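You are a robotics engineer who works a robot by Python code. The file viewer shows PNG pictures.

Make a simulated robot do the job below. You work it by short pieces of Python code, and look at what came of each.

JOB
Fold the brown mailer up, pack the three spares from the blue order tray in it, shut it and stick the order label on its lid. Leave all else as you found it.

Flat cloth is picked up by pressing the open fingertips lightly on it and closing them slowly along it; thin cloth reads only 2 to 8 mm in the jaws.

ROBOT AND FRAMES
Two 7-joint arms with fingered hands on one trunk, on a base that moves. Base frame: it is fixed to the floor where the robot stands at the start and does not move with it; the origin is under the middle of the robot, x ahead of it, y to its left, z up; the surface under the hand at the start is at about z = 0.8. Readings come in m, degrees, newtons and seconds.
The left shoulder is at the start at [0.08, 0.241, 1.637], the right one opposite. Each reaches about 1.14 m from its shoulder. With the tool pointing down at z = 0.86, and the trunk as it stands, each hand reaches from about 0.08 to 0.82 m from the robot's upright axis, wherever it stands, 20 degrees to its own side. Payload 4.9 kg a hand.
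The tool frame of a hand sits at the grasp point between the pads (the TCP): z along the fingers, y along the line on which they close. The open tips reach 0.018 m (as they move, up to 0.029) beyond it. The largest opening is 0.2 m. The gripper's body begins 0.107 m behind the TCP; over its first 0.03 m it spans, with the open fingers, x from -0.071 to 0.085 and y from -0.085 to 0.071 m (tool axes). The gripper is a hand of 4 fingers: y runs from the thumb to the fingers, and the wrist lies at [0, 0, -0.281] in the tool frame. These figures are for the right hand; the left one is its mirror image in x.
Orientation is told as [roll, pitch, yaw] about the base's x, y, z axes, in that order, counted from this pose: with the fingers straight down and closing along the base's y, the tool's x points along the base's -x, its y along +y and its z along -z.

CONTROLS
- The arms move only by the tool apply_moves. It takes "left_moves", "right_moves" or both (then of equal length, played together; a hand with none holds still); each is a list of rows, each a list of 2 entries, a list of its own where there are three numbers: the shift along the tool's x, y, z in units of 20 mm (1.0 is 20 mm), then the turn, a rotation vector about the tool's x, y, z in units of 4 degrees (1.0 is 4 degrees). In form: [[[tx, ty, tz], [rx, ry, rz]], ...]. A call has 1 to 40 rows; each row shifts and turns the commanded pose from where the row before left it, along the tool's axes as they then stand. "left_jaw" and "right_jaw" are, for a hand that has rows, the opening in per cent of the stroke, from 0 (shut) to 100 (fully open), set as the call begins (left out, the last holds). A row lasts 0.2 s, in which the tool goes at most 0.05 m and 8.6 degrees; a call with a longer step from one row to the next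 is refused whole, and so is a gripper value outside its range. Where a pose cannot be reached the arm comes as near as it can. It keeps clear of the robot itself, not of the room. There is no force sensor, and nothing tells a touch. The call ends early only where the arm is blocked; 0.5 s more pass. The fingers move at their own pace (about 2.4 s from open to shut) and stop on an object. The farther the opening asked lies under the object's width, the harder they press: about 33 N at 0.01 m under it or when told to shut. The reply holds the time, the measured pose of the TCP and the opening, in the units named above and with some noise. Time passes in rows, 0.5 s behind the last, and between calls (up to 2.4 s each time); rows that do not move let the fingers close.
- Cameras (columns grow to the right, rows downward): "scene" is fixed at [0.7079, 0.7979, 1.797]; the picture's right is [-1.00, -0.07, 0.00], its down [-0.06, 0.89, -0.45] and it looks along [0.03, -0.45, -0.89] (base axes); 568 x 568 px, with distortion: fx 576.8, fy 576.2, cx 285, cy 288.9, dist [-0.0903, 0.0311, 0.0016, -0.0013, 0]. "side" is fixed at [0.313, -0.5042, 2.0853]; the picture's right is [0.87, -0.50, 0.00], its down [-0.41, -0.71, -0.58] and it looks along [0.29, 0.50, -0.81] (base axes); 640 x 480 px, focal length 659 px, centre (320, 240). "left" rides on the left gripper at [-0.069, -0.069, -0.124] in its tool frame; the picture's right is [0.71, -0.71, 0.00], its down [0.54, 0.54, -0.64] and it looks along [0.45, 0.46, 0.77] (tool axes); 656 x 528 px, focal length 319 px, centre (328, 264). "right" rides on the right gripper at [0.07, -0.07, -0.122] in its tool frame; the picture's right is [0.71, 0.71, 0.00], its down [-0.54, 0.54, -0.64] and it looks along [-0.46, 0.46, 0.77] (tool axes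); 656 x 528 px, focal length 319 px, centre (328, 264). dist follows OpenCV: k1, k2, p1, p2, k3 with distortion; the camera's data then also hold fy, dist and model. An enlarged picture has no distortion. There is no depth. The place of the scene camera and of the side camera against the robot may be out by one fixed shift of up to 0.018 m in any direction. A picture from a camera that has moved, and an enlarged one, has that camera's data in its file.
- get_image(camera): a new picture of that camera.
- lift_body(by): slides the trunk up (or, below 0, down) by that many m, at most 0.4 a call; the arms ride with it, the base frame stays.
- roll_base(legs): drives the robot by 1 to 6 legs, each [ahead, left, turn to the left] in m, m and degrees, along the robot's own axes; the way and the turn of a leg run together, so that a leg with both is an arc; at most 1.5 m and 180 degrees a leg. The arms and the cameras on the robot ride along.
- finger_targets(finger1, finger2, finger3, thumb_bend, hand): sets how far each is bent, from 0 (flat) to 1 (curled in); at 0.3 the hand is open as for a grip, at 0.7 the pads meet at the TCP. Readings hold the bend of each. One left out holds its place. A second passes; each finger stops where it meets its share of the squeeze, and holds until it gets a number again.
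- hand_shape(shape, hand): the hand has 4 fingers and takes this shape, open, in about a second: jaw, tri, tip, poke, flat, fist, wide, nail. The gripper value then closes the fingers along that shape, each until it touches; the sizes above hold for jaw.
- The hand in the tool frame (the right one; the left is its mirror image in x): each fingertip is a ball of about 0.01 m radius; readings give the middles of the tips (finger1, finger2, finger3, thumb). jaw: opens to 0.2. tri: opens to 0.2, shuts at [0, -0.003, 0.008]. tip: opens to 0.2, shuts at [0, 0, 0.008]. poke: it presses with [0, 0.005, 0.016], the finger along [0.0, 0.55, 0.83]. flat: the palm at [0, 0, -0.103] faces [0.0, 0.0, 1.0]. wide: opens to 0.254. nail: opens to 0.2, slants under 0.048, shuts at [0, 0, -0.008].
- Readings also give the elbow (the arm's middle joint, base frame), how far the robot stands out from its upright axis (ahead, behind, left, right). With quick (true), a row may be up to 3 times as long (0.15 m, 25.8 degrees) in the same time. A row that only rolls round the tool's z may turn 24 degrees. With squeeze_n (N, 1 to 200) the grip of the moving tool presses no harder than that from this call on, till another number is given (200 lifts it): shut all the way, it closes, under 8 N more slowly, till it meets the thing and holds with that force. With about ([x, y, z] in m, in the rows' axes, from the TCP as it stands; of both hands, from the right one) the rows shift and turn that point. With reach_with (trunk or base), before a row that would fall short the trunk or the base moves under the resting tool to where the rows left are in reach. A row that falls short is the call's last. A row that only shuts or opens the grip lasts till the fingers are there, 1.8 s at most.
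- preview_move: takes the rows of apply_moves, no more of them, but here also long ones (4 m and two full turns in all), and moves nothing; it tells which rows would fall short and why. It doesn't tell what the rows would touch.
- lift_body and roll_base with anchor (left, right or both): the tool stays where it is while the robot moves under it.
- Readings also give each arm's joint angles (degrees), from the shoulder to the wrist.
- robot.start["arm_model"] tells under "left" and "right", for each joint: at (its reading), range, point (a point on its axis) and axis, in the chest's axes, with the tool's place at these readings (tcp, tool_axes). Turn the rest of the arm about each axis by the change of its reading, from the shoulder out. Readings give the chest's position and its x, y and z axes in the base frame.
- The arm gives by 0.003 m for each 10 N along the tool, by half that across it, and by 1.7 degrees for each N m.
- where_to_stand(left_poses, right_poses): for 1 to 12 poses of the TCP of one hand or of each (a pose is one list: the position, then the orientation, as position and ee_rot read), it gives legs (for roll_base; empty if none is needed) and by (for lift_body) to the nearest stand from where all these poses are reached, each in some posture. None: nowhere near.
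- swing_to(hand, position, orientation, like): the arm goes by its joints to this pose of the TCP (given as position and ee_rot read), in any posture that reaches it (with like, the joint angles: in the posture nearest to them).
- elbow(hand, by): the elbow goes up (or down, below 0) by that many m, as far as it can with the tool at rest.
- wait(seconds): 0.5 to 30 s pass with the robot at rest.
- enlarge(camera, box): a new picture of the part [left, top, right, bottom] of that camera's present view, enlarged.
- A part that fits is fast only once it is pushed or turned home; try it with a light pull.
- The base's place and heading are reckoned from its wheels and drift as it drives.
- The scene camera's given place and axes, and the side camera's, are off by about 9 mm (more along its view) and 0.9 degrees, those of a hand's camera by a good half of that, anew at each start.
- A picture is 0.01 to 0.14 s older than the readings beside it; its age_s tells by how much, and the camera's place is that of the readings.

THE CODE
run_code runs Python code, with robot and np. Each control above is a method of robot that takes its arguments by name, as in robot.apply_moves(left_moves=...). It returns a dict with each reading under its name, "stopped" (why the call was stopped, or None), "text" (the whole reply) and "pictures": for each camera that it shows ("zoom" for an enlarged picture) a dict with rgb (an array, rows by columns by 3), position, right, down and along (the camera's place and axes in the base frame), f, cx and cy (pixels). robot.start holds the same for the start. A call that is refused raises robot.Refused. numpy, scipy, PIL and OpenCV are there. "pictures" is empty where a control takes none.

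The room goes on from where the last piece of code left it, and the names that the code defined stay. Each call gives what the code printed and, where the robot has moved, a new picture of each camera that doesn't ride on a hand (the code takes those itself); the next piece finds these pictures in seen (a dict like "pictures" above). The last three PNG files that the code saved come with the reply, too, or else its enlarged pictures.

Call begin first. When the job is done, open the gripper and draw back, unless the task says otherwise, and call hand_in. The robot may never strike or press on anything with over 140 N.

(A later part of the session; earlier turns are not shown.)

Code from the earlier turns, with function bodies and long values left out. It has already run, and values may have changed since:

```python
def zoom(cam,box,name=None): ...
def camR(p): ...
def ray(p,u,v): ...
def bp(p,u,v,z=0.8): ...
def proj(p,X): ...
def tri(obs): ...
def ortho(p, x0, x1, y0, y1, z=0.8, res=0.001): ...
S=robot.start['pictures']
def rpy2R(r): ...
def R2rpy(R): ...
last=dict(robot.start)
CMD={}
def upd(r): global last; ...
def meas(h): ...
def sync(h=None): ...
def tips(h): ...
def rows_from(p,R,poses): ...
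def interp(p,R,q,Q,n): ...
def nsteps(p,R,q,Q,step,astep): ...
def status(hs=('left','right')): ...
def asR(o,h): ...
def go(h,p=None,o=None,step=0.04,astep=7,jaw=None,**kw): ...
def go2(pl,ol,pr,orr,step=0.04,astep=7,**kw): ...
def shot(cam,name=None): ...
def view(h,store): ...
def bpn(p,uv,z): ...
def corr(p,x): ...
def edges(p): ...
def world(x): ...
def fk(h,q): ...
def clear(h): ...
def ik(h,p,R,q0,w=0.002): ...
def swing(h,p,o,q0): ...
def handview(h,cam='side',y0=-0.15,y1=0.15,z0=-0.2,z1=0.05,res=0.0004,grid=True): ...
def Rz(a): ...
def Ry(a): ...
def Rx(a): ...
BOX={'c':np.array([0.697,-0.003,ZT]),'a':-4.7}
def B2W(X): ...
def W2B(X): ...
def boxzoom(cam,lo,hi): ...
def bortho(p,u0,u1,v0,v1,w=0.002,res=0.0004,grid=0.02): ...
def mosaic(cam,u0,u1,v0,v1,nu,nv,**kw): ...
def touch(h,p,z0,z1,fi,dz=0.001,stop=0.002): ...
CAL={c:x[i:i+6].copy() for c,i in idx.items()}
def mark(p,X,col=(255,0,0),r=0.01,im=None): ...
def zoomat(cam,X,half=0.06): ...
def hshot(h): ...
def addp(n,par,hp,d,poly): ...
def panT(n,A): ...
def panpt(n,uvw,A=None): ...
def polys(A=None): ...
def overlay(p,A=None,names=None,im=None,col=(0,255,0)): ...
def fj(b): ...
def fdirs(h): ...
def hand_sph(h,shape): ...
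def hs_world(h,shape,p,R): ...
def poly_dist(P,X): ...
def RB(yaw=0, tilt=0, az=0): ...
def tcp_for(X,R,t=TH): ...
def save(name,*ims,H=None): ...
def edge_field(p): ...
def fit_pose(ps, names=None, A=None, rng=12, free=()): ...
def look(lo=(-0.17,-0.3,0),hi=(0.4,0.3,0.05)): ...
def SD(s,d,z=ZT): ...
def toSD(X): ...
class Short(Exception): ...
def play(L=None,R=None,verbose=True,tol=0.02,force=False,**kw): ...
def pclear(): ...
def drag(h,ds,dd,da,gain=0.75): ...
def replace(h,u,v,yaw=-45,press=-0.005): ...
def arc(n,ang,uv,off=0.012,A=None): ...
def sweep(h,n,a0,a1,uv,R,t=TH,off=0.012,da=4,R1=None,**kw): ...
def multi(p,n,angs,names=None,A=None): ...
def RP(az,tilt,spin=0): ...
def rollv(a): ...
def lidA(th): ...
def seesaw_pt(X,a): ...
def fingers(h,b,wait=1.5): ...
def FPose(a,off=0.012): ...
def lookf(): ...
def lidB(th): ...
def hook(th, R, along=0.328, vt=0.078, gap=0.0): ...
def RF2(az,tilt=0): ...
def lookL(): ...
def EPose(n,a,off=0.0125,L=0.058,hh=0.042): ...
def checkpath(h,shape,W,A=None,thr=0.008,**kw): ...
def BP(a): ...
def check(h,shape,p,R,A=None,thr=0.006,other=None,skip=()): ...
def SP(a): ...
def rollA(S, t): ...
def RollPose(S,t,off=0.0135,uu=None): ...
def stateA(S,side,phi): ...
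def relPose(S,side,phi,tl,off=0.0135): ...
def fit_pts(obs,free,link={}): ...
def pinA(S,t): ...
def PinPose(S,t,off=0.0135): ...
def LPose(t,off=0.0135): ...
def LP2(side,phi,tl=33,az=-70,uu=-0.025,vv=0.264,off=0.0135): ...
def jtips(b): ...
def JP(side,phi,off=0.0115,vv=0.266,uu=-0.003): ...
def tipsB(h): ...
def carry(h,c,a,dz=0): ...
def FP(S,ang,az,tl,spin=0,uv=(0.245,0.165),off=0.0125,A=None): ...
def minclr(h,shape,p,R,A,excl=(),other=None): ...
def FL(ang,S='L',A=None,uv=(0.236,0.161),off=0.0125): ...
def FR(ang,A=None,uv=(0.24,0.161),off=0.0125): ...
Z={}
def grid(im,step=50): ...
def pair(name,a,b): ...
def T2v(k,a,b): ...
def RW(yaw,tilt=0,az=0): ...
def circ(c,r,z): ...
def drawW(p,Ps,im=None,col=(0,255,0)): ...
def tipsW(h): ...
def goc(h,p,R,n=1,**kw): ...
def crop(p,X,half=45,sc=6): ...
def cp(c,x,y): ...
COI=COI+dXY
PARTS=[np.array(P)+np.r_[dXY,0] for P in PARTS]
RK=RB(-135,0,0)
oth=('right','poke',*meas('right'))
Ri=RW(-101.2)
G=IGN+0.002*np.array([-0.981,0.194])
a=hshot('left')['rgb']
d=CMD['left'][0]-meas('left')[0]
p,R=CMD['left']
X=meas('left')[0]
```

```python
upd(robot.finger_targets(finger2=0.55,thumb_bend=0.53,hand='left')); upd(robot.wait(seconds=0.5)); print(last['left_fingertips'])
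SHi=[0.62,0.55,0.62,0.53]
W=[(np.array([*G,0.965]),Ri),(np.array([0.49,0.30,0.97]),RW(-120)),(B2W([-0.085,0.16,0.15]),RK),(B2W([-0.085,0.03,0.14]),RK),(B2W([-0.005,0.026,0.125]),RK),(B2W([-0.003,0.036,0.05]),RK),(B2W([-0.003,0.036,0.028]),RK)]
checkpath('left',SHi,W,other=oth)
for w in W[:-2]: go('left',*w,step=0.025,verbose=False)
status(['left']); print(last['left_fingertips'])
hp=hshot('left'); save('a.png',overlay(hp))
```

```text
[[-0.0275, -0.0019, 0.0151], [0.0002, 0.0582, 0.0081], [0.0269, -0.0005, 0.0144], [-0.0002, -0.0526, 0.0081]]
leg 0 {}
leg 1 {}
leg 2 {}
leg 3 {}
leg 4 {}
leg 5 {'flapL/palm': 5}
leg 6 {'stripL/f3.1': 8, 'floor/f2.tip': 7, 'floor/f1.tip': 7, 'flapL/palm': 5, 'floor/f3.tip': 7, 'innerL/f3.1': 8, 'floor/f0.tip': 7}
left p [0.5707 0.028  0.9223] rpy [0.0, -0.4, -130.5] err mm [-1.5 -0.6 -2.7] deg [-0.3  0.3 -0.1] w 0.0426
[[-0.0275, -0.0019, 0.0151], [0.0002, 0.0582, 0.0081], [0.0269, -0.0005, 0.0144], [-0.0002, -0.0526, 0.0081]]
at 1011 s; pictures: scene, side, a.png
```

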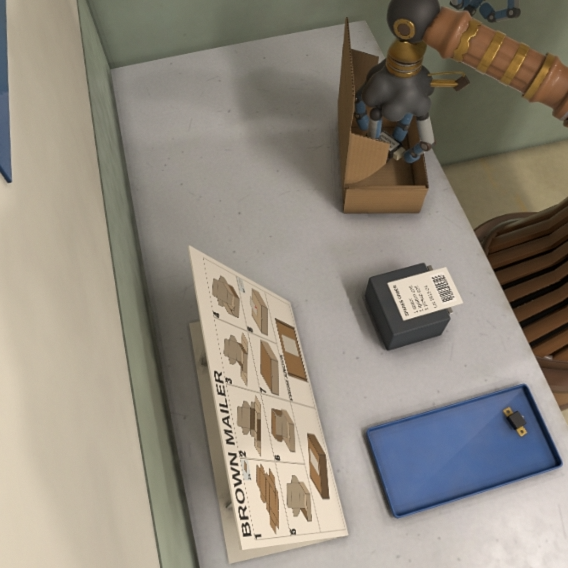

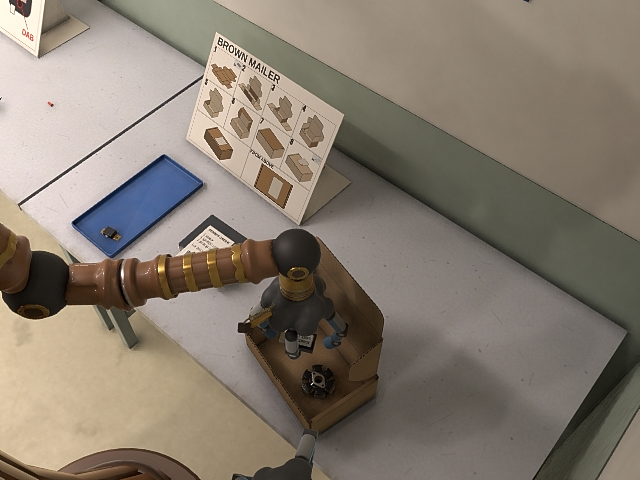

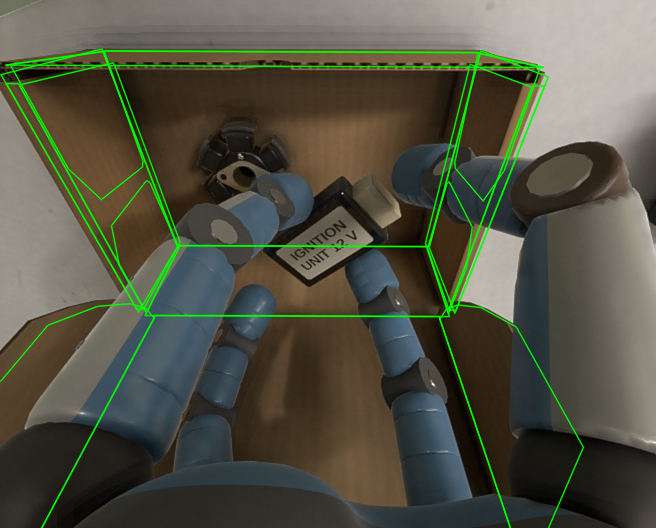

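```python
goc('left',B2W([-0.003,0.036,0.05]),RK,step=0.015)
d=CMD['left'][0]-meas('left')[0]
go('left',B2W([-0.003,0.036,0.0295])+np.clip(d,-0.004,0.004),RK,step=0.004); print(W2B(meas('left')[0]))
if W2B(meas('left')[0])[2]>0.0305: go('left',CMD['left'][0]-[0,0,0.002],RK); print(W2B(meas('left')[0]))
a=hshot('left')['rgb']
upd(robot.finger_targets(finger1=0.595,finger3=0.595,hand='left')); upd(robot.wait(seconds=0.5)); print(tipsB('left'))
b=hshot('left')['rgb']
go('left',B2W([-0.005,0.033,0.06]),RK,step=0.012); go('left',B2W([-0.01,0.02,0.125]),RK,step=0.025)
c=hshot('left')['rgb']
go('left',B2W([-0.095,0.02,0.14]),RK); go('left',B2W([-0.095,0.16,0.16]),RK)
save('a.png',a,b,c)
```

```text
left off mm [ 1.1 -0.4 -0.6] cmd-p [-0.2  2.1 -0.6]
left p [0.572  0.041  0.8303] rpy [0.1, -0.3, -130.5] err mm [-0.  -0.2  0.8] deg [-0.3  0.1 -0.1] w 0.0428
[-0.0042  0.0384  0.0303]
[[-0.0362  0.0079  0.0169]
 [ 0.028   0.0062  0.0219]
 [ 0.0276  0.0706  0.0169]
 [-0.0419  0.0765  0.022 ]]
left p [0.5718 0.035  0.8602] rpy [0.0, -0.3, -130.5] err mm [ 0.2 -0.6  0.2] deg [-0.2  0.2 -0.1] w 0.0493
left p [0.5671 0.0223 0.9239] rpy [0.1, -0.3, -130.5] err mm [-0.6  0.1 -1.1] deg [-0.3  0.1 -0.1] w 0.0493
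left p [0.4846 0.0166 0.9383] rpy [0.1, -0.3, -130.5] err mm [ 1.7  1.2 -1.7] deg [-0.3  0.1 -0.1] w 0.0493
left p [0.4731 0.1527 0.9568] rpy [0.2, -0.3, -130.6] err mm [ 1.4 -2.2 -3.2] deg [-0.4  0.  -0.2] w 0.0493
at 1021 s; pictures: scene, side, a.png
```

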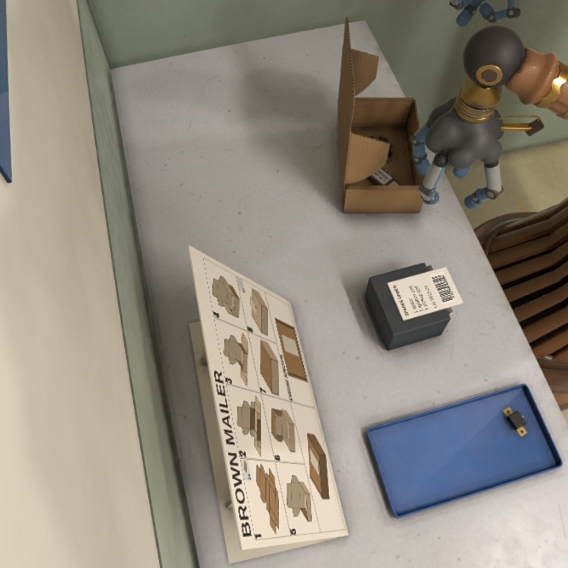

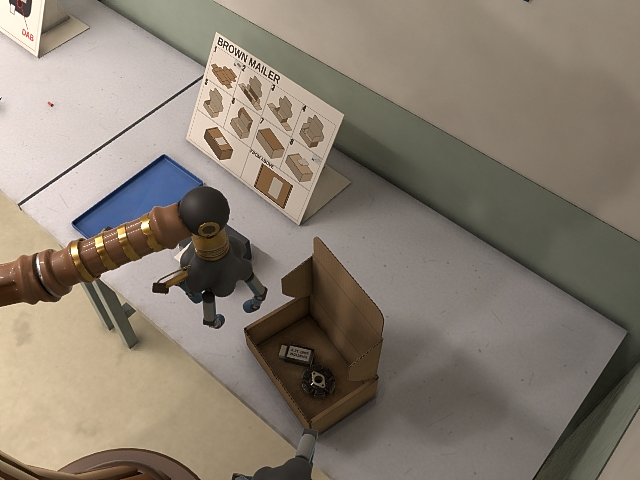

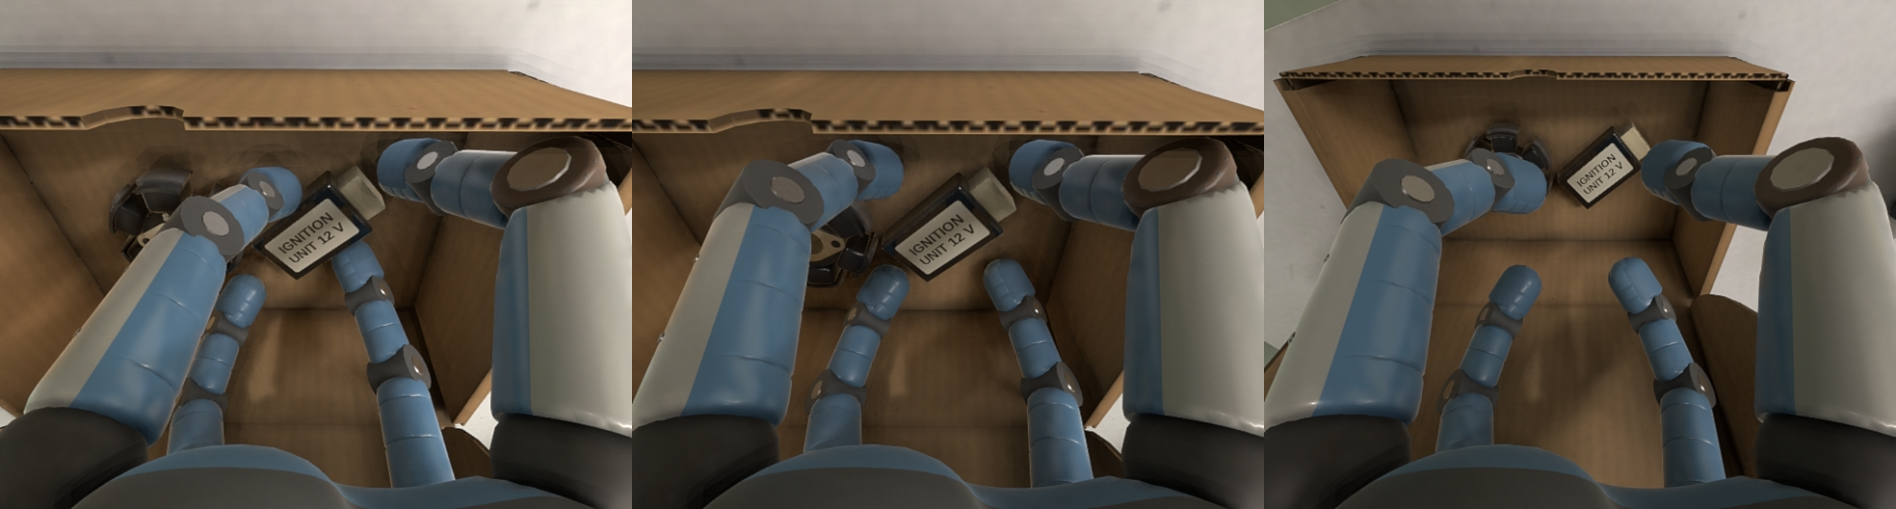

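```python
print([ (b,fj(b).round(3).tolist()) for b in (0.6,0.63,0.7,0.8,0.9,1.0)])
ps=look(lo=(-0.1,-0.14,0),hi=(0.1,0.14,0.1))
def rect(c,h,a,z): 
    e=np.array([np.cos(np.radians(a)),np.sin(np.radians(a))]); n=np.array([-e[1],e[0]])
    return np.array([[*(np.array(c)+e*i*h[0]+n*j*h[1]),z] for i,j in ((1,1),(1,-1),(-1,-1),(-1,1))])
SB=np.array([-0.002,-0.038]); IB=np.array([-0.006,0.040])
IN=[B2W(circ(SB,0.034,0.021)),B2W(rect(IB,(0.035,0.019),135,0.02))]
save('a.png',drawW(ps[1],IN,overlay(ps[1],names=['floor'])),H=700)
def objd(X):
    Xb=W2B(X); dz=np.maximum(Xb[:,2]-0.021,0)
    d1=np.hypot(np.maximum(np.linalg.norm(Xb[:,:2]-SB,axis=1)-0.034,0),dz)
    Q=(Xb[:,:2]-IB)@np.array([[-.707,.707],[.707,.707]]).T
    d2=np.sqrt((np.maximum(np.abs(Q)-[0.035,0.019],0)**2).sum(1)+dz**2)
    return np.minimum(d1,d2)
PL={n:P for n,P in polys().items() if n in ('front','back','lid','tuck','flapL','flapR','innerL','innerR')}
res=[]
shp=[0.628,0.62,0.628,1.0]
for u in np.arange(0.0,0.056,0.009):
  for v in list(np.arange(-0.085,-0.05,0.008))+list(np.arange(0.055,0.09,0.008))+[-0.02,-0.01]:
    for psi in (range(0,91,15) if v>0 else range(-90,1,15)):
      c=rect((u,v),(0.026,0.0075),psi,0.003); b=rect((u,v),(0.012,0.012),psi,0.003); cb=np.r_[c,b,[[u,v,0]]]
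      m0=min(objd(B2W(cb)).min(),(0.076-np.abs(cb[:,0])).min(),(0.104-np.abs(cb[:,1])).min())
      if m0<0.003: continue
      for tl in [14,20,26,32]:
        R=RB(psi-90,tl,psi); p=tcp_for([u,v,0.015],R,(0,0,0.01)); X,r,lab=hs_world('left',shp,p,R)
        m=min(min((poly_dist(P,X)-r).min() for P in PL.values())-0.001,(objd(X)-r).min())
        res.append((round(min(m,m0+0.003)*1000,1),round(u,3),round(v,3),psi,tl,round(m*1000,1),round(m0*1000,1)))
for r in sorted(res,reverse=True)[:12]: print(r)
```

```text
[(0.6, [0.073, -0.05, 0.053, -0.014, 0.035, 0.008]), (0.63, [0.067, -0.05, 0.046, -0.014, 0.028, 0.008]), (0.7, [0.052, -0.049, 0.03, -0.013, 0.01, 0.008]), (0.8, [0.046, -0.05, 0.016, -0.021, -0.01, -0.01]), (0.9, [0.041, -0.05, 0.003, -0.033, -0.022, -0.031]), (1.0, [0.037, -0.052, -0.003, -0.044, -0.028, -0.055])]
(np.float64(5.9), np.float64(0.036), np.float64(0.071), 45, 32, np.float64(5.9), np.float64(6.6))
(np.float64(1.6), np.float64(0.036), np.float64(0.071), 45, 26, np.float64(1.6), np.float64(6.6))
(np.float64(-1.4), np.float64(0.045), np.float64(0.071), 45, 32, np.float64(-1.4), np.float64(7.3))
(np.float64(-1.4), np.float64(0.045), np.float64(0.063), 45, 32, np.float64(-1.4), np.float64(7.3))
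(np.float64(-3.3), np.float64(0.045), np.float64(0.063), 30, 32, np.float64(-3.3), np.float64(4.7))
(np.float64(-3.6), np.float64(0.045), np.float64(0.071), 45, 26, np.float64(-3.6), np.float64(7.3))
(np.float64(-3.6), np.float64(0.045), np.float64(0.063), 45, 26, np.float64(-3.6), np.float64(7.3))
(np.float64(-4.7), np.float64(0.036), np.float64(0.071), 45, 20, np.float64(-4.7), np.float64(6.6))
(np.float64(-6.0), np.float64(0.045), np.float64(0.063), 30, 26, np.float64(-6.0), np.float64(4.7))
(np.float64(-7.5), np.float64(0.045), np.float64(0.071), 45, 20, np.float64(-7.5), np.float64(7.3))
(np.float64(-7.5), np.float64(0.045), np.float64(0.063), 45, 20, np.float64(-7.5), np.float64(7.3))
(np.float64(-8.2), np.float64(0.036), np.float64(0.071), 60, 32, np.float64(-8.2), np.float64(5.6))
at 1021 s; pictures: a.png
```

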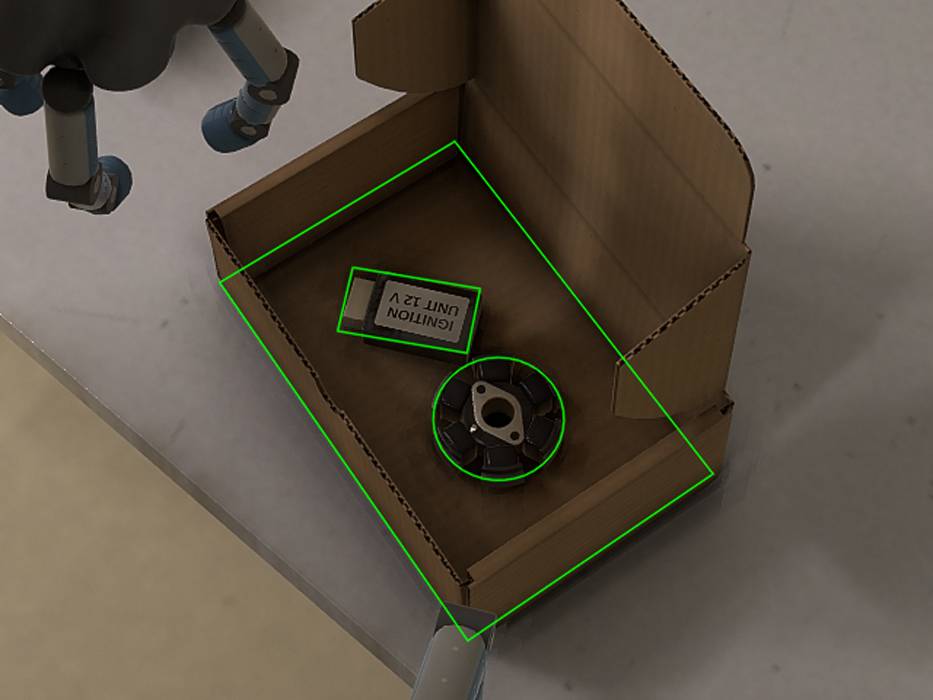

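```python
shp=[0.625,0.62,0.625,1.0]; TC=(0,0,0.008)
Rk=RB(-45,32,45); pk=tcp_for([0.036,0.070,0.016],Rk,TC)
Rc_=RW(32,32,122); CG=COI+0.0008*np.array([-0.848,-0.53]); pcg=np.r_[CG,0.816]-Rc_@np.array(TC)
q=np.array(last['left_joint angles']); print(q)
for nm,(p,R) in dict(coil=(pcg,Rc_),coilup=(pcg+[0,0,0.14],Rc_),box=(pk,Rk),boxup=(pk+[-0.08,-0.04,0.14],Rk)).items():
    qq,e=ik('left',p,R,q); print(nm,qq.round(),round(e,3),check('left',shp,p,R,thr=0.015,other=oth))
fingers('left',[0.625,0.5,0.625,0.5],wait=0.5); fingers('left',[0.625,0.5,0.625,1.0],wait=1); fingers('left',shp,wait=1)
W=[(np.array([0.42,0.35,0.99]),RW(-50,15,110)),(pcg+[0,0,0.13],Rc_),(pcg+[0,0,0.04],Rc_)]
checkpath('left',shp,W)
```

```text
[ -21.2   -6.4    8.   112.     1.4 -105.6  -27. ]
coil [  2.  -9.  20.  89. -29. -87. 103.] 0.002 table/f0.2:11 table/f0.tip:5 table/f2.2:11 table/f2.tip:5
coilup [   4.  -10.   19.  110.  -29. -104.   93.] 0.001 
box [-35.  10.   3.  68. -33. -76.  89.] 0.002 floor/f0.2:9 floor/f0.tip:3 floor/f2.2:9 floor/f2.tip:3 front/palm:13 back/f0.0:13 back/f0.1:7 back/f0.2:6 back/f0.tip:10 back/f1.1:14 back/f1.2:13 back/f1.tip:14 lid/f0.1:15 fearL/f2.1:10 fearL/f2.2:12 bearL/f1.1:14 bearL/f1.2:14 bearL/f2.2:12 flapL/f1.0:13 flapL/f1.1:8 sideL/f2.1:11 sideL/f2.2:12 stripL/f1.1:12 stripL/f2.0:13 stripL/f2.1:13 innerL/f1.1:11 innerL/f1.2:11 innerL/f1.tip:14 innerL/f2.0:11 innerL/f2.1:6 innerL/f2.2:7 innerL/f2.tip:12 table/f0.2:11 table/f0.tip:5 table/f2.2:11 table/f2.tip:5
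boxup [-38.   3.  -5.  97. -32. -99.  87.] 0.001 
[[-0.0295, -0.0004, 0.0082], [-0.0009, 0.0602, 0.0082], [0.0303, -0.0001, 0.0078], [0.0005, -0.0593, 0.0081]]
[[-0.0295, -0.0004, 0.0082], [-0.0009, 0.0602, 0.0082], [0.0303, -0.0001, 0.0078], [0.0001, 0.0286, -0.0374]]
[[-0.0295, -0.0004, 0.0082], [0.0, 0.0287, 0.0074], [0.0303, -0.0001, 0.0078], [0.0005, 0.035, -0.0486]]
leg 0 {}
leg 1 {}
leg 2 {}
at 1027 s; pictures: scene, side
```

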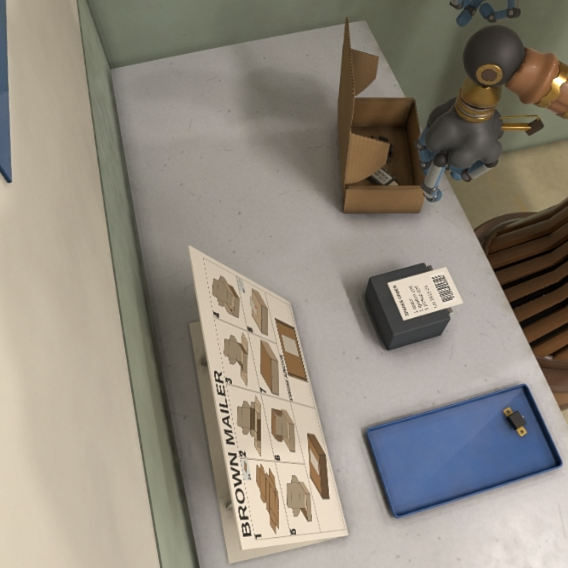

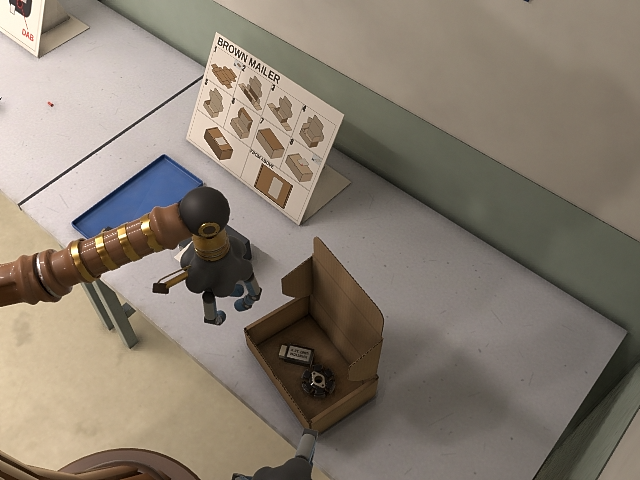

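```python
go('left',*W[0]); go('left',*W[1]); goc('left',*W[2],step=0.025); clear('left'); print(tipsW('left'))
hp=hshot('left'); save('a.png',drawW(hp,PARTS[4:]),H=800)
```

```text
left p [0.4222 0.3492 0.989 ] rpy [4.8, 14.2, -49.5] err mm [ 2.2 -0.8 -1. ] deg [-0.2  0.4 -0. ] w 0.0584
left p [0.3394 0.5365 0.9494] rpy [31.9, 0.4, 32.0] err mm [ 0.9 -0.4 -3.4] deg [-0.3  0.3  0. ] w 0.0584
left off mm [-1.4 -0.9  1.4] cmd-p [-2.  -0.1  4.5]
left elbow [0.0367 0.2482 1.1703] wall clr elbow 0.931 wrist 0.959 q [6.0, -10.0, 17.1, 96.1, -28.4, -92.0, 99.1]
[[0.36   0.5549 0.8568]
 [0.3222 0.5601 0.873 ]
 [0.3092 0.5234 0.8577]
 [0.3348 0.5395 0.924 ]]
at 1035 s; pictures: scene, side, a.png
```

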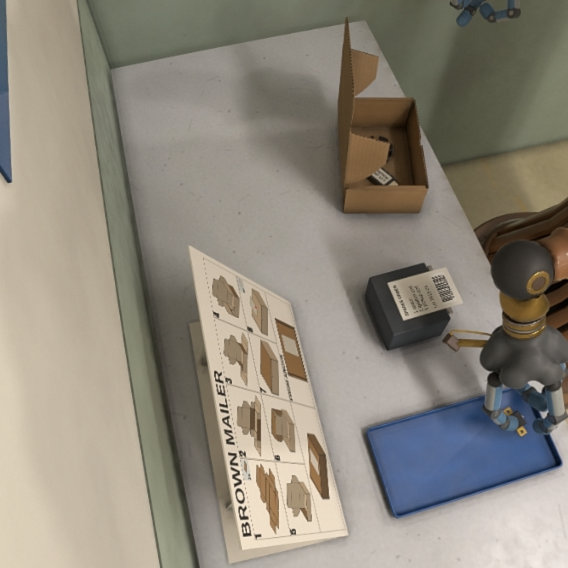

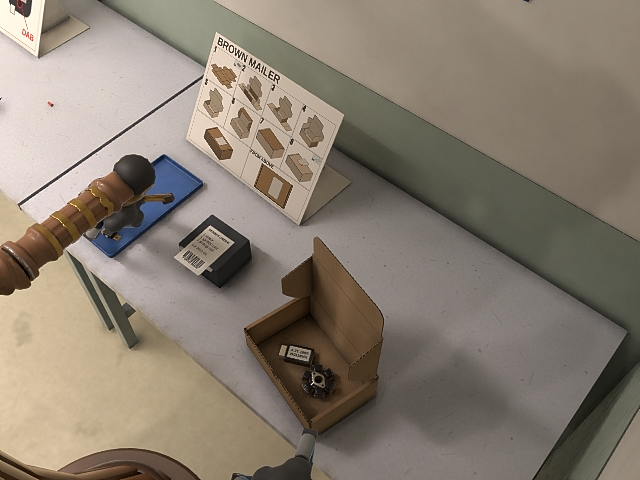

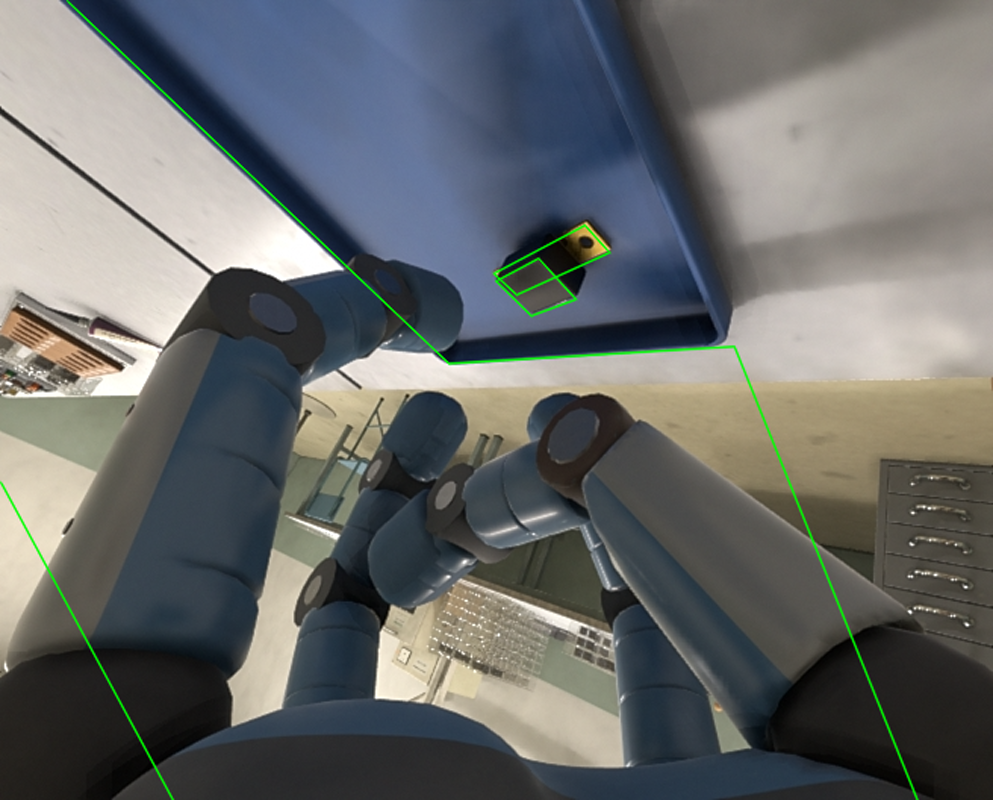

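```python
def tipmid(): t=tipsW('left'); return (t[0]+t[2])/2
for zt,st_ in [(0.826,0.008),(0.8155,0.004)]:
    go('left',CMD['left'][0]+np.r_[CG,zt]-tipmid(),Rc_,step=st_,verbose=False); print(tipmid())
e=np.r_[CG,0.8155]-tipmid()
if abs(e[2])>0.001: go('left',CMD['left'][0]+[0,0,e[2]],Rc_,verbose=False); print(tipmid())
a=hshot('left')['rgb']
for b in [0.638,0.65,0.66,0.67,0.69,0.73]:
    upd(robot.finger_targets(finger1=b,finger3=b,hand='left')); t=tipsW('left'); print(b,t[[0,2]].tolist(),np.linalg.norm(t[0]-t[2]).round(4),last['left_bend'],meas('left')[0][2])
b=hshot('left')['rgb']; t0=tipmid()
p,R=CMD['left']; go('left',p+[0,0,0.025],R,step=0.005); upd(robot.wait(seconds=0.5)); print(tipsW('left'),last['left_fingertips'])
save('a.png',a,b,hshot('left')['rgb']); save('b.png',zoomat('scene',tipmid(),0.06)['rgb'],zoomat('side',tipmid(),0.06)['rgb'])
```

```text
[0.3364 0.5403 0.8259]
[0.3368 0.543  0.8175]
[0.3366 0.5419 0.8173]
0.638 [[0.3551, 0.5547, 0.8163], [0.3142, 0.528, 0.8161]] 0.0488 [0.64, 0.62, 0.65, 1.0] 0.823
0.65 [[0.3529, 0.553, 0.817], [0.3191, 0.5309, 0.8165]] 0.0404 [0.66, 0.62, 0.66, 1.0] 0.8232
0.66 [[0.3535, 0.5515, 0.8173], [0.3199, 0.5301, 0.8163]] 0.0398 [0.66, 0.62, 0.67, 1.0] 0.8234
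0.67 [[0.3533, 0.5522, 0.8157], [0.3196, 0.5333, 0.8152]] 0.0386 [0.65, 0.62, 0.66, 1.0] 0.8229
0.69 [[0.3491, 0.5516, 0.8158], [0.3142, 0.5303, 0.8167]] 0.0409 [0.67, 0.62, 0.63, 1.0] 0.8236
0.73 [[0.348, 0.5498, 0.8167], [0.3128, 0.5293, 0.8174]] 0.0407 [0.67, 0.62, 0.63, 1.0] 0.8242
left p [0.3384 0.5377 0.8447] rpy [31.7, 0.4, 31.9] err mm [ 0.4 -0.7 -3.9] deg [-0.5  0.2 -0.1] w 0.0589
[[0.3526 0.5431 0.8339]
 [0.3236 0.5618 0.8533]
 [0.3168 0.5281 0.8329]
 [0.3381 0.5401 0.9056]] [[-0.0149, -0.008, 0.0074], [0.0, 0.0287, 0.0074], [0.0234, -0.0034, 0.0117], [-0.0005, 0.034, -0.0508]]
at 1046 s; pictures: scene, side, a.png, b.png
```

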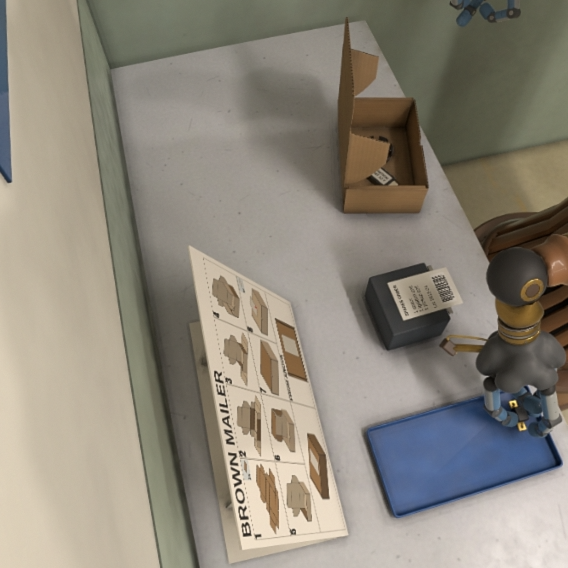

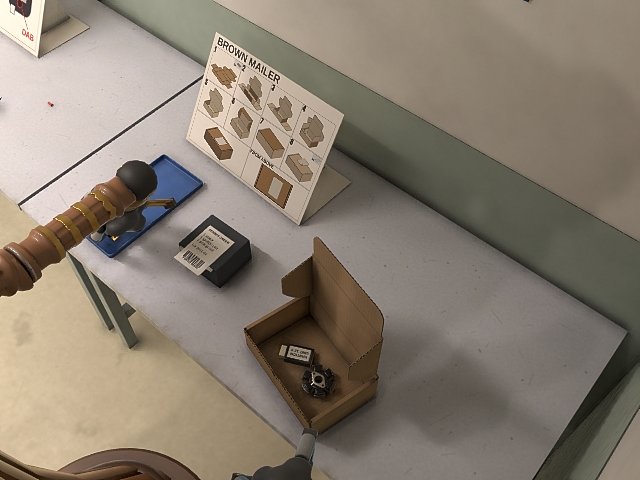

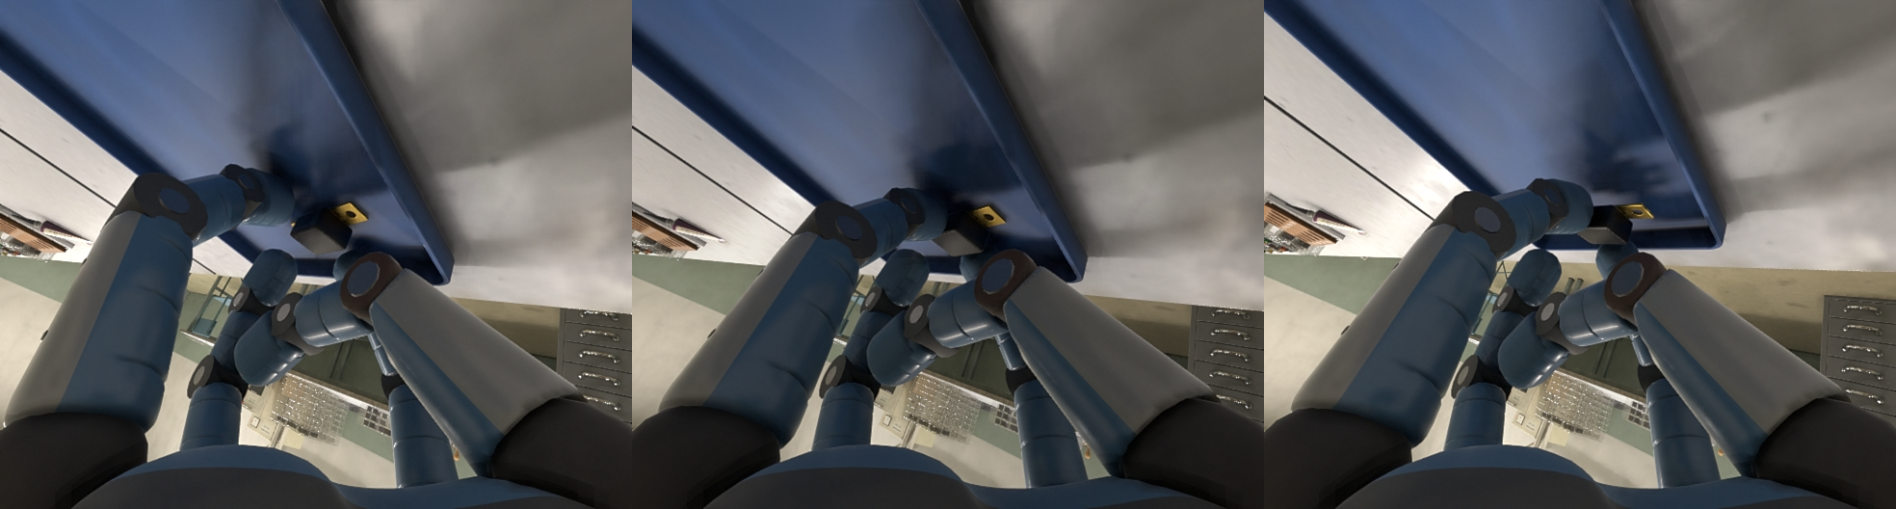

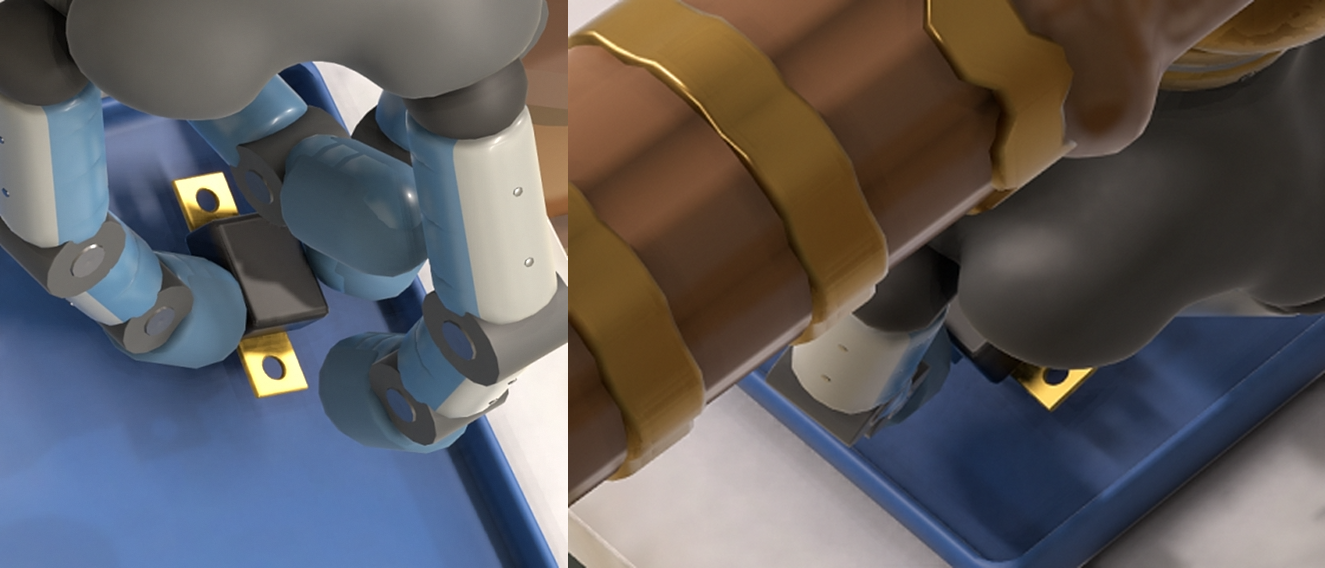

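```python
for i in range(3):
    upd(robot.wait(seconds=2)); print(last['left_fingertips'][0],last['left_fingertips'][2])
p,R=CMD['left']; go('left',p+[0,0,0.01],R); go('left',p,R); print(last['left_fingertips'][0],last['left_fingertips'][2])
save('b.png',zoomat('scene',tipmid(),0.06)['rgb'],hshot('left')['rgb'])
ft=np.array(last['left_fingertips']); TC2=(ft[0]+ft[2])/2; print(TC2)
pk=tcp_for([0.035,0.069,0.0165],Rk,TC2)
W=[(pcg+[0,0,0.15],Rc_),(np.array([0.47,0.33,0.985]),RW(0,30,90)),(B2W([-0.09,0.17,0.16]),RB(-45,28,45)),(B2W([-0.08,0.03,0.135]),Rk),(B2W([-0.02,0.025,0.095]),Rk),(pk+Rz(BOX['a'])@[-0.012,-0.012,0.03],Rk),(pk,Rk)]
checkpath('left',[0.63,0.62,0.63,1.0],W,other=oth,thr=0.01)
```

```text
[-0.0149, -0.008, 0.0074] [0.0234, -0.0034, 0.0117]
[-0.0149, -0.008, 0.0074] [0.0234, -0.0034, 0.0117]
[-0.0149, -0.008, 0.0074] [0.0234, -0.0034, 0.0117]
left p [0.3378 0.5368 0.8553] rpy [31.7, 0.4, 31.9] err mm [-0.2 -1.6 -3.3] deg [-0.5  0.2 -0.1] w 0.0589
left p [0.3381 0.5377 0.8445] rpy [31.8, 0.5, 31.9] err mm [ 0.1 -0.7 -4.1] deg [-0.4  0.3 -0.1] w 0.0589
[-0.0149, -0.008, 0.0074] [0.0234, -0.0034, 0.0117]
[ 0.0043 -0.0057  0.0095]
leg 0 {}
leg 1 {}
leg 2 {}
leg 3 {}
leg 4 {}
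leg 5 {}
leg 6 {'back/f0.1': 3, 'back/f0.2': 3, 'table/f0.tip': 10, 'lid/f0.1': 9, 'back/f1.tip': 9, 'back/f0.tip': 7, 'floor/f0.tip': 8, 'back/f1.1': 9, 'flapL/f1.1': 9, 'back/f0.0': 10, 'table/f2.tip': 10, 'innerL/f2.2': 9, 'innerL/f2.1': 8, 'back/f1.2': 8, 'floor/f2.tip': 8}
at 1053 s; pictures: scene, side, b.png
```

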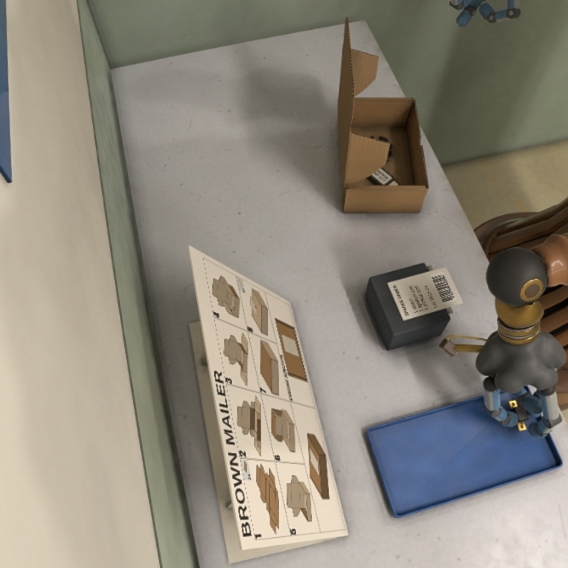

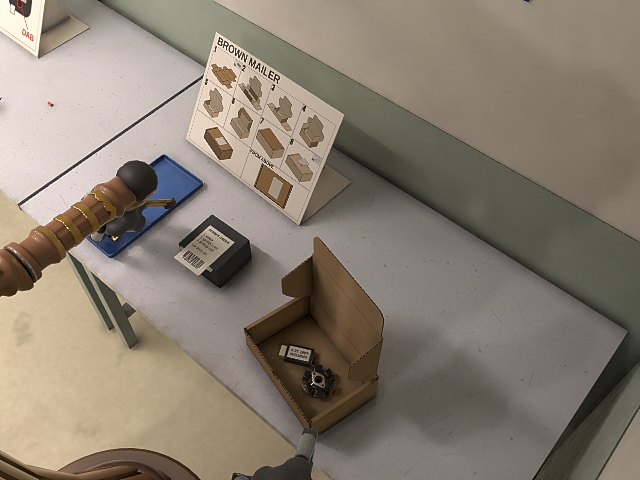

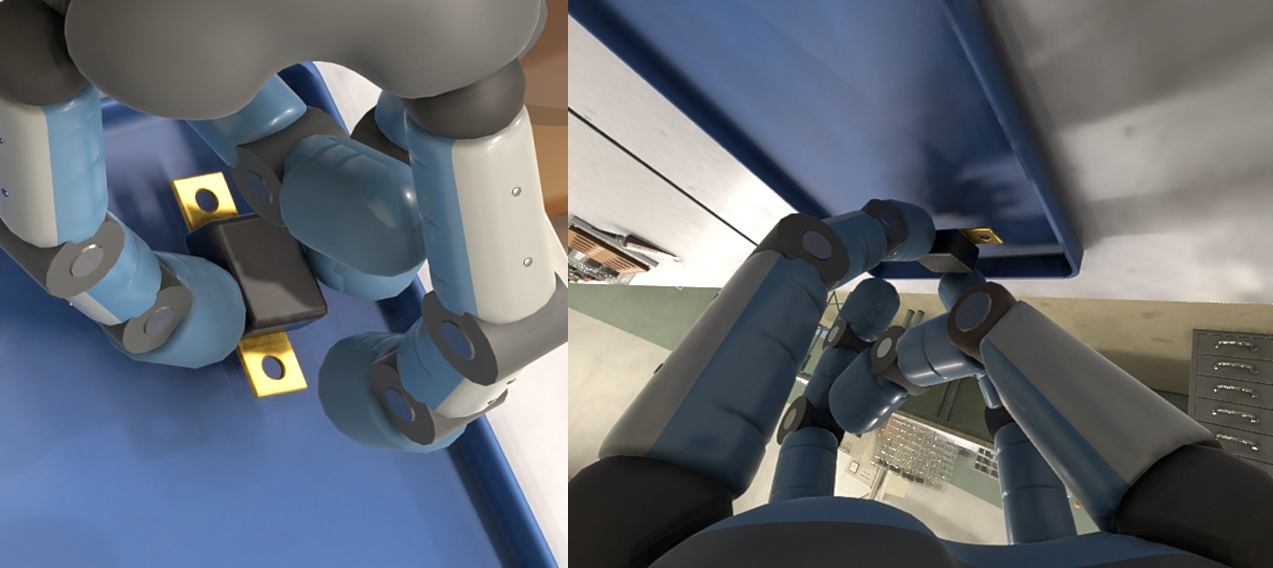

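```python
pk=tcp_for([0.033,0.069,0.0165],Rk,TC2)
W[-2]=(pk+Rz(BOX['a'])@[-0.012,-0.012,0.03],Rk); W[-1]=(pk,Rk)
for w in W[:-2]: go('left',*w,step=0.02,astep=4,verbose=False)
print(last['left_fingertips']); clear('left')
goc('left',*W[-2],step=0.012)
hp=hshot('left'); ps=look(lo=(-0.1,-0.14,0),hi=(0.1,0.14,0.15))
save('a.png',drawW(hp,IN,overlay(hp,names=['floor','back','innerL','flapL'])),ps[0]['rgb'],ps[1]['rgb'])
```

```text
[[-0.0124, -0.0082, 0.0073], [0.0, 0.0287, 0.0074], [0.0208, -0.0026, 0.0105], [-0.0001, 0.0343, -0.0511]]
left elbow [0.1548 0.1897 1.1777] wall clr elbow 0.836 wrist 0.472 q [-25.2, 6.5, -17.4, 83.5, -30.0, -90.8, 92.1]
left off mm [-0.2  0.5 -1.2] cmd-p [-0.7  1.4  1.8]
at 1067 s; pictures: scene, side, a.png
```

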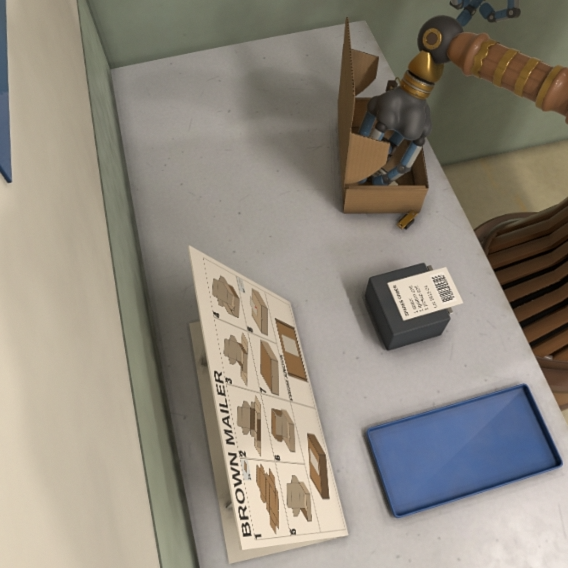

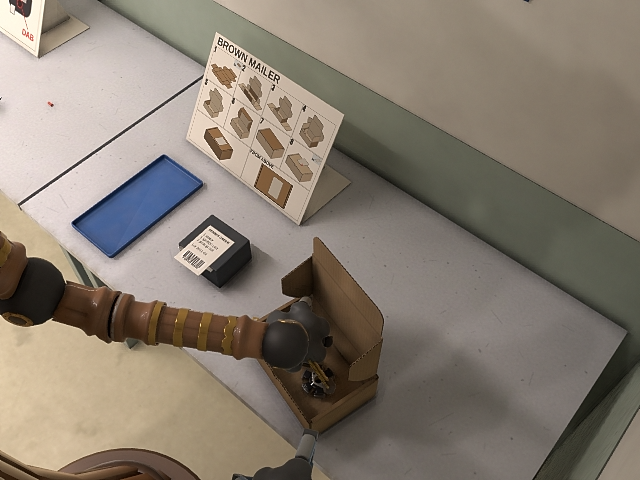

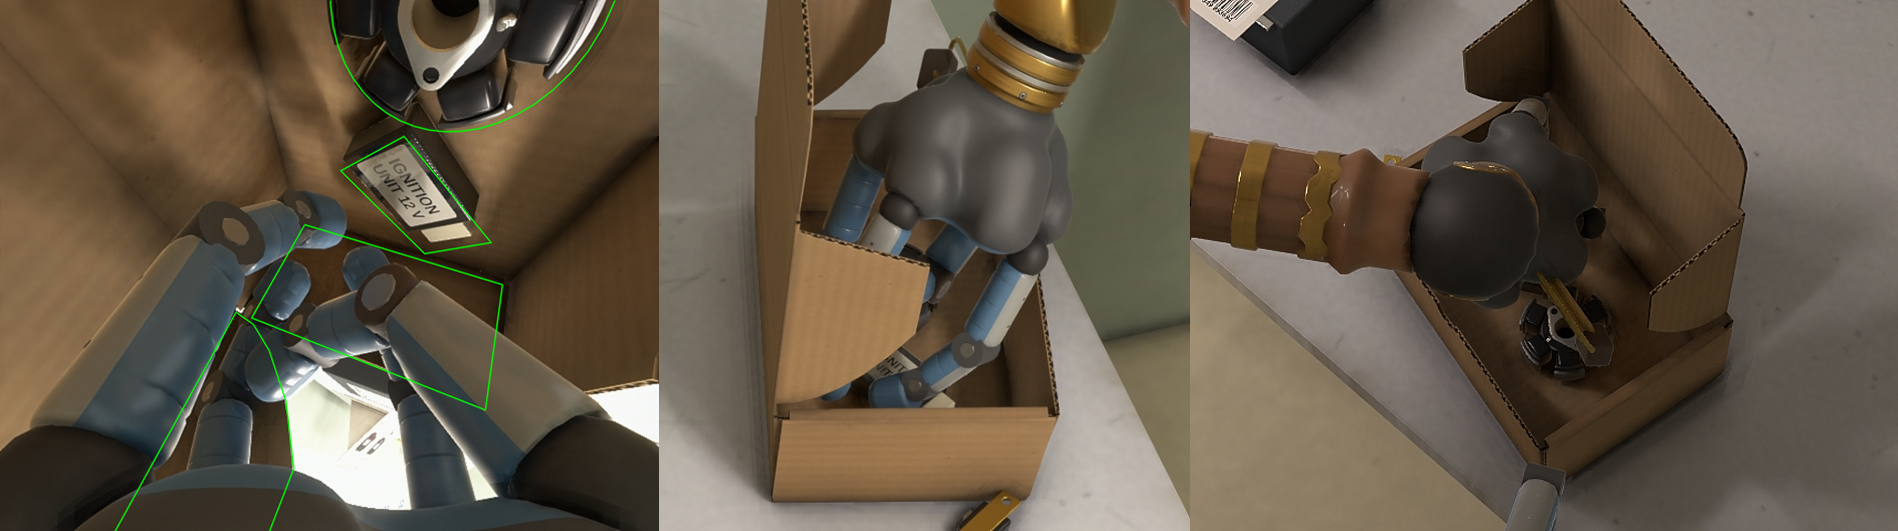

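```python
go('left',*W[4],step=0.02); go('left',*W[3]); go('left',B2W([-0.16,-0.0,0.17]),RB(-75,15,45))
Xc=np.ravel(bp(corr(S['scene'],CAL['scene']),407,220,0.81)); print(Xc,W2B(Xc))
go('left',[0.36,0.36,1.0],RW(-110))
Z['c2']=[zoomat('scene',Xc,0.05),zoomat('side',Xc,0.04)]
pair('a.png',*[z['rgb'] for z in Z['c2']])
```

```text
left p [0.5565 0.0246 0.8952] rpy [32.0, -0.3, -40.5] err mm [-0.8 -1.8  0.2] deg [-0.2 -0.2 -0.1] w 0.0574
left p [0.4986 0.0246 0.9322] rpy [31.9, -0.4, -40.5] err mm [ 1.5 -2.  -2.8] deg [-0.3 -0.2 -0.1] w 0.0575
left p [ 0.4215 -0.0117  0.9687] rpy [13.0, 7.5, -69.8] err mm [ 1.7 -2.  -1.3] deg [ 0.   0.1 -0.2] w 0.0575
[0.5192 0.1421 0.81  ] [-0.0487  0.1433  0.01  ]
left p [0.3573 0.3599 0.9999] rpy [0.0, -0.3, -110.1] err mm [-2.7 -0.1 -0.1] deg [-0.3  0.1 -0.1] w 0.0575
at 1074 s; pictures: scene, side, a.png
```

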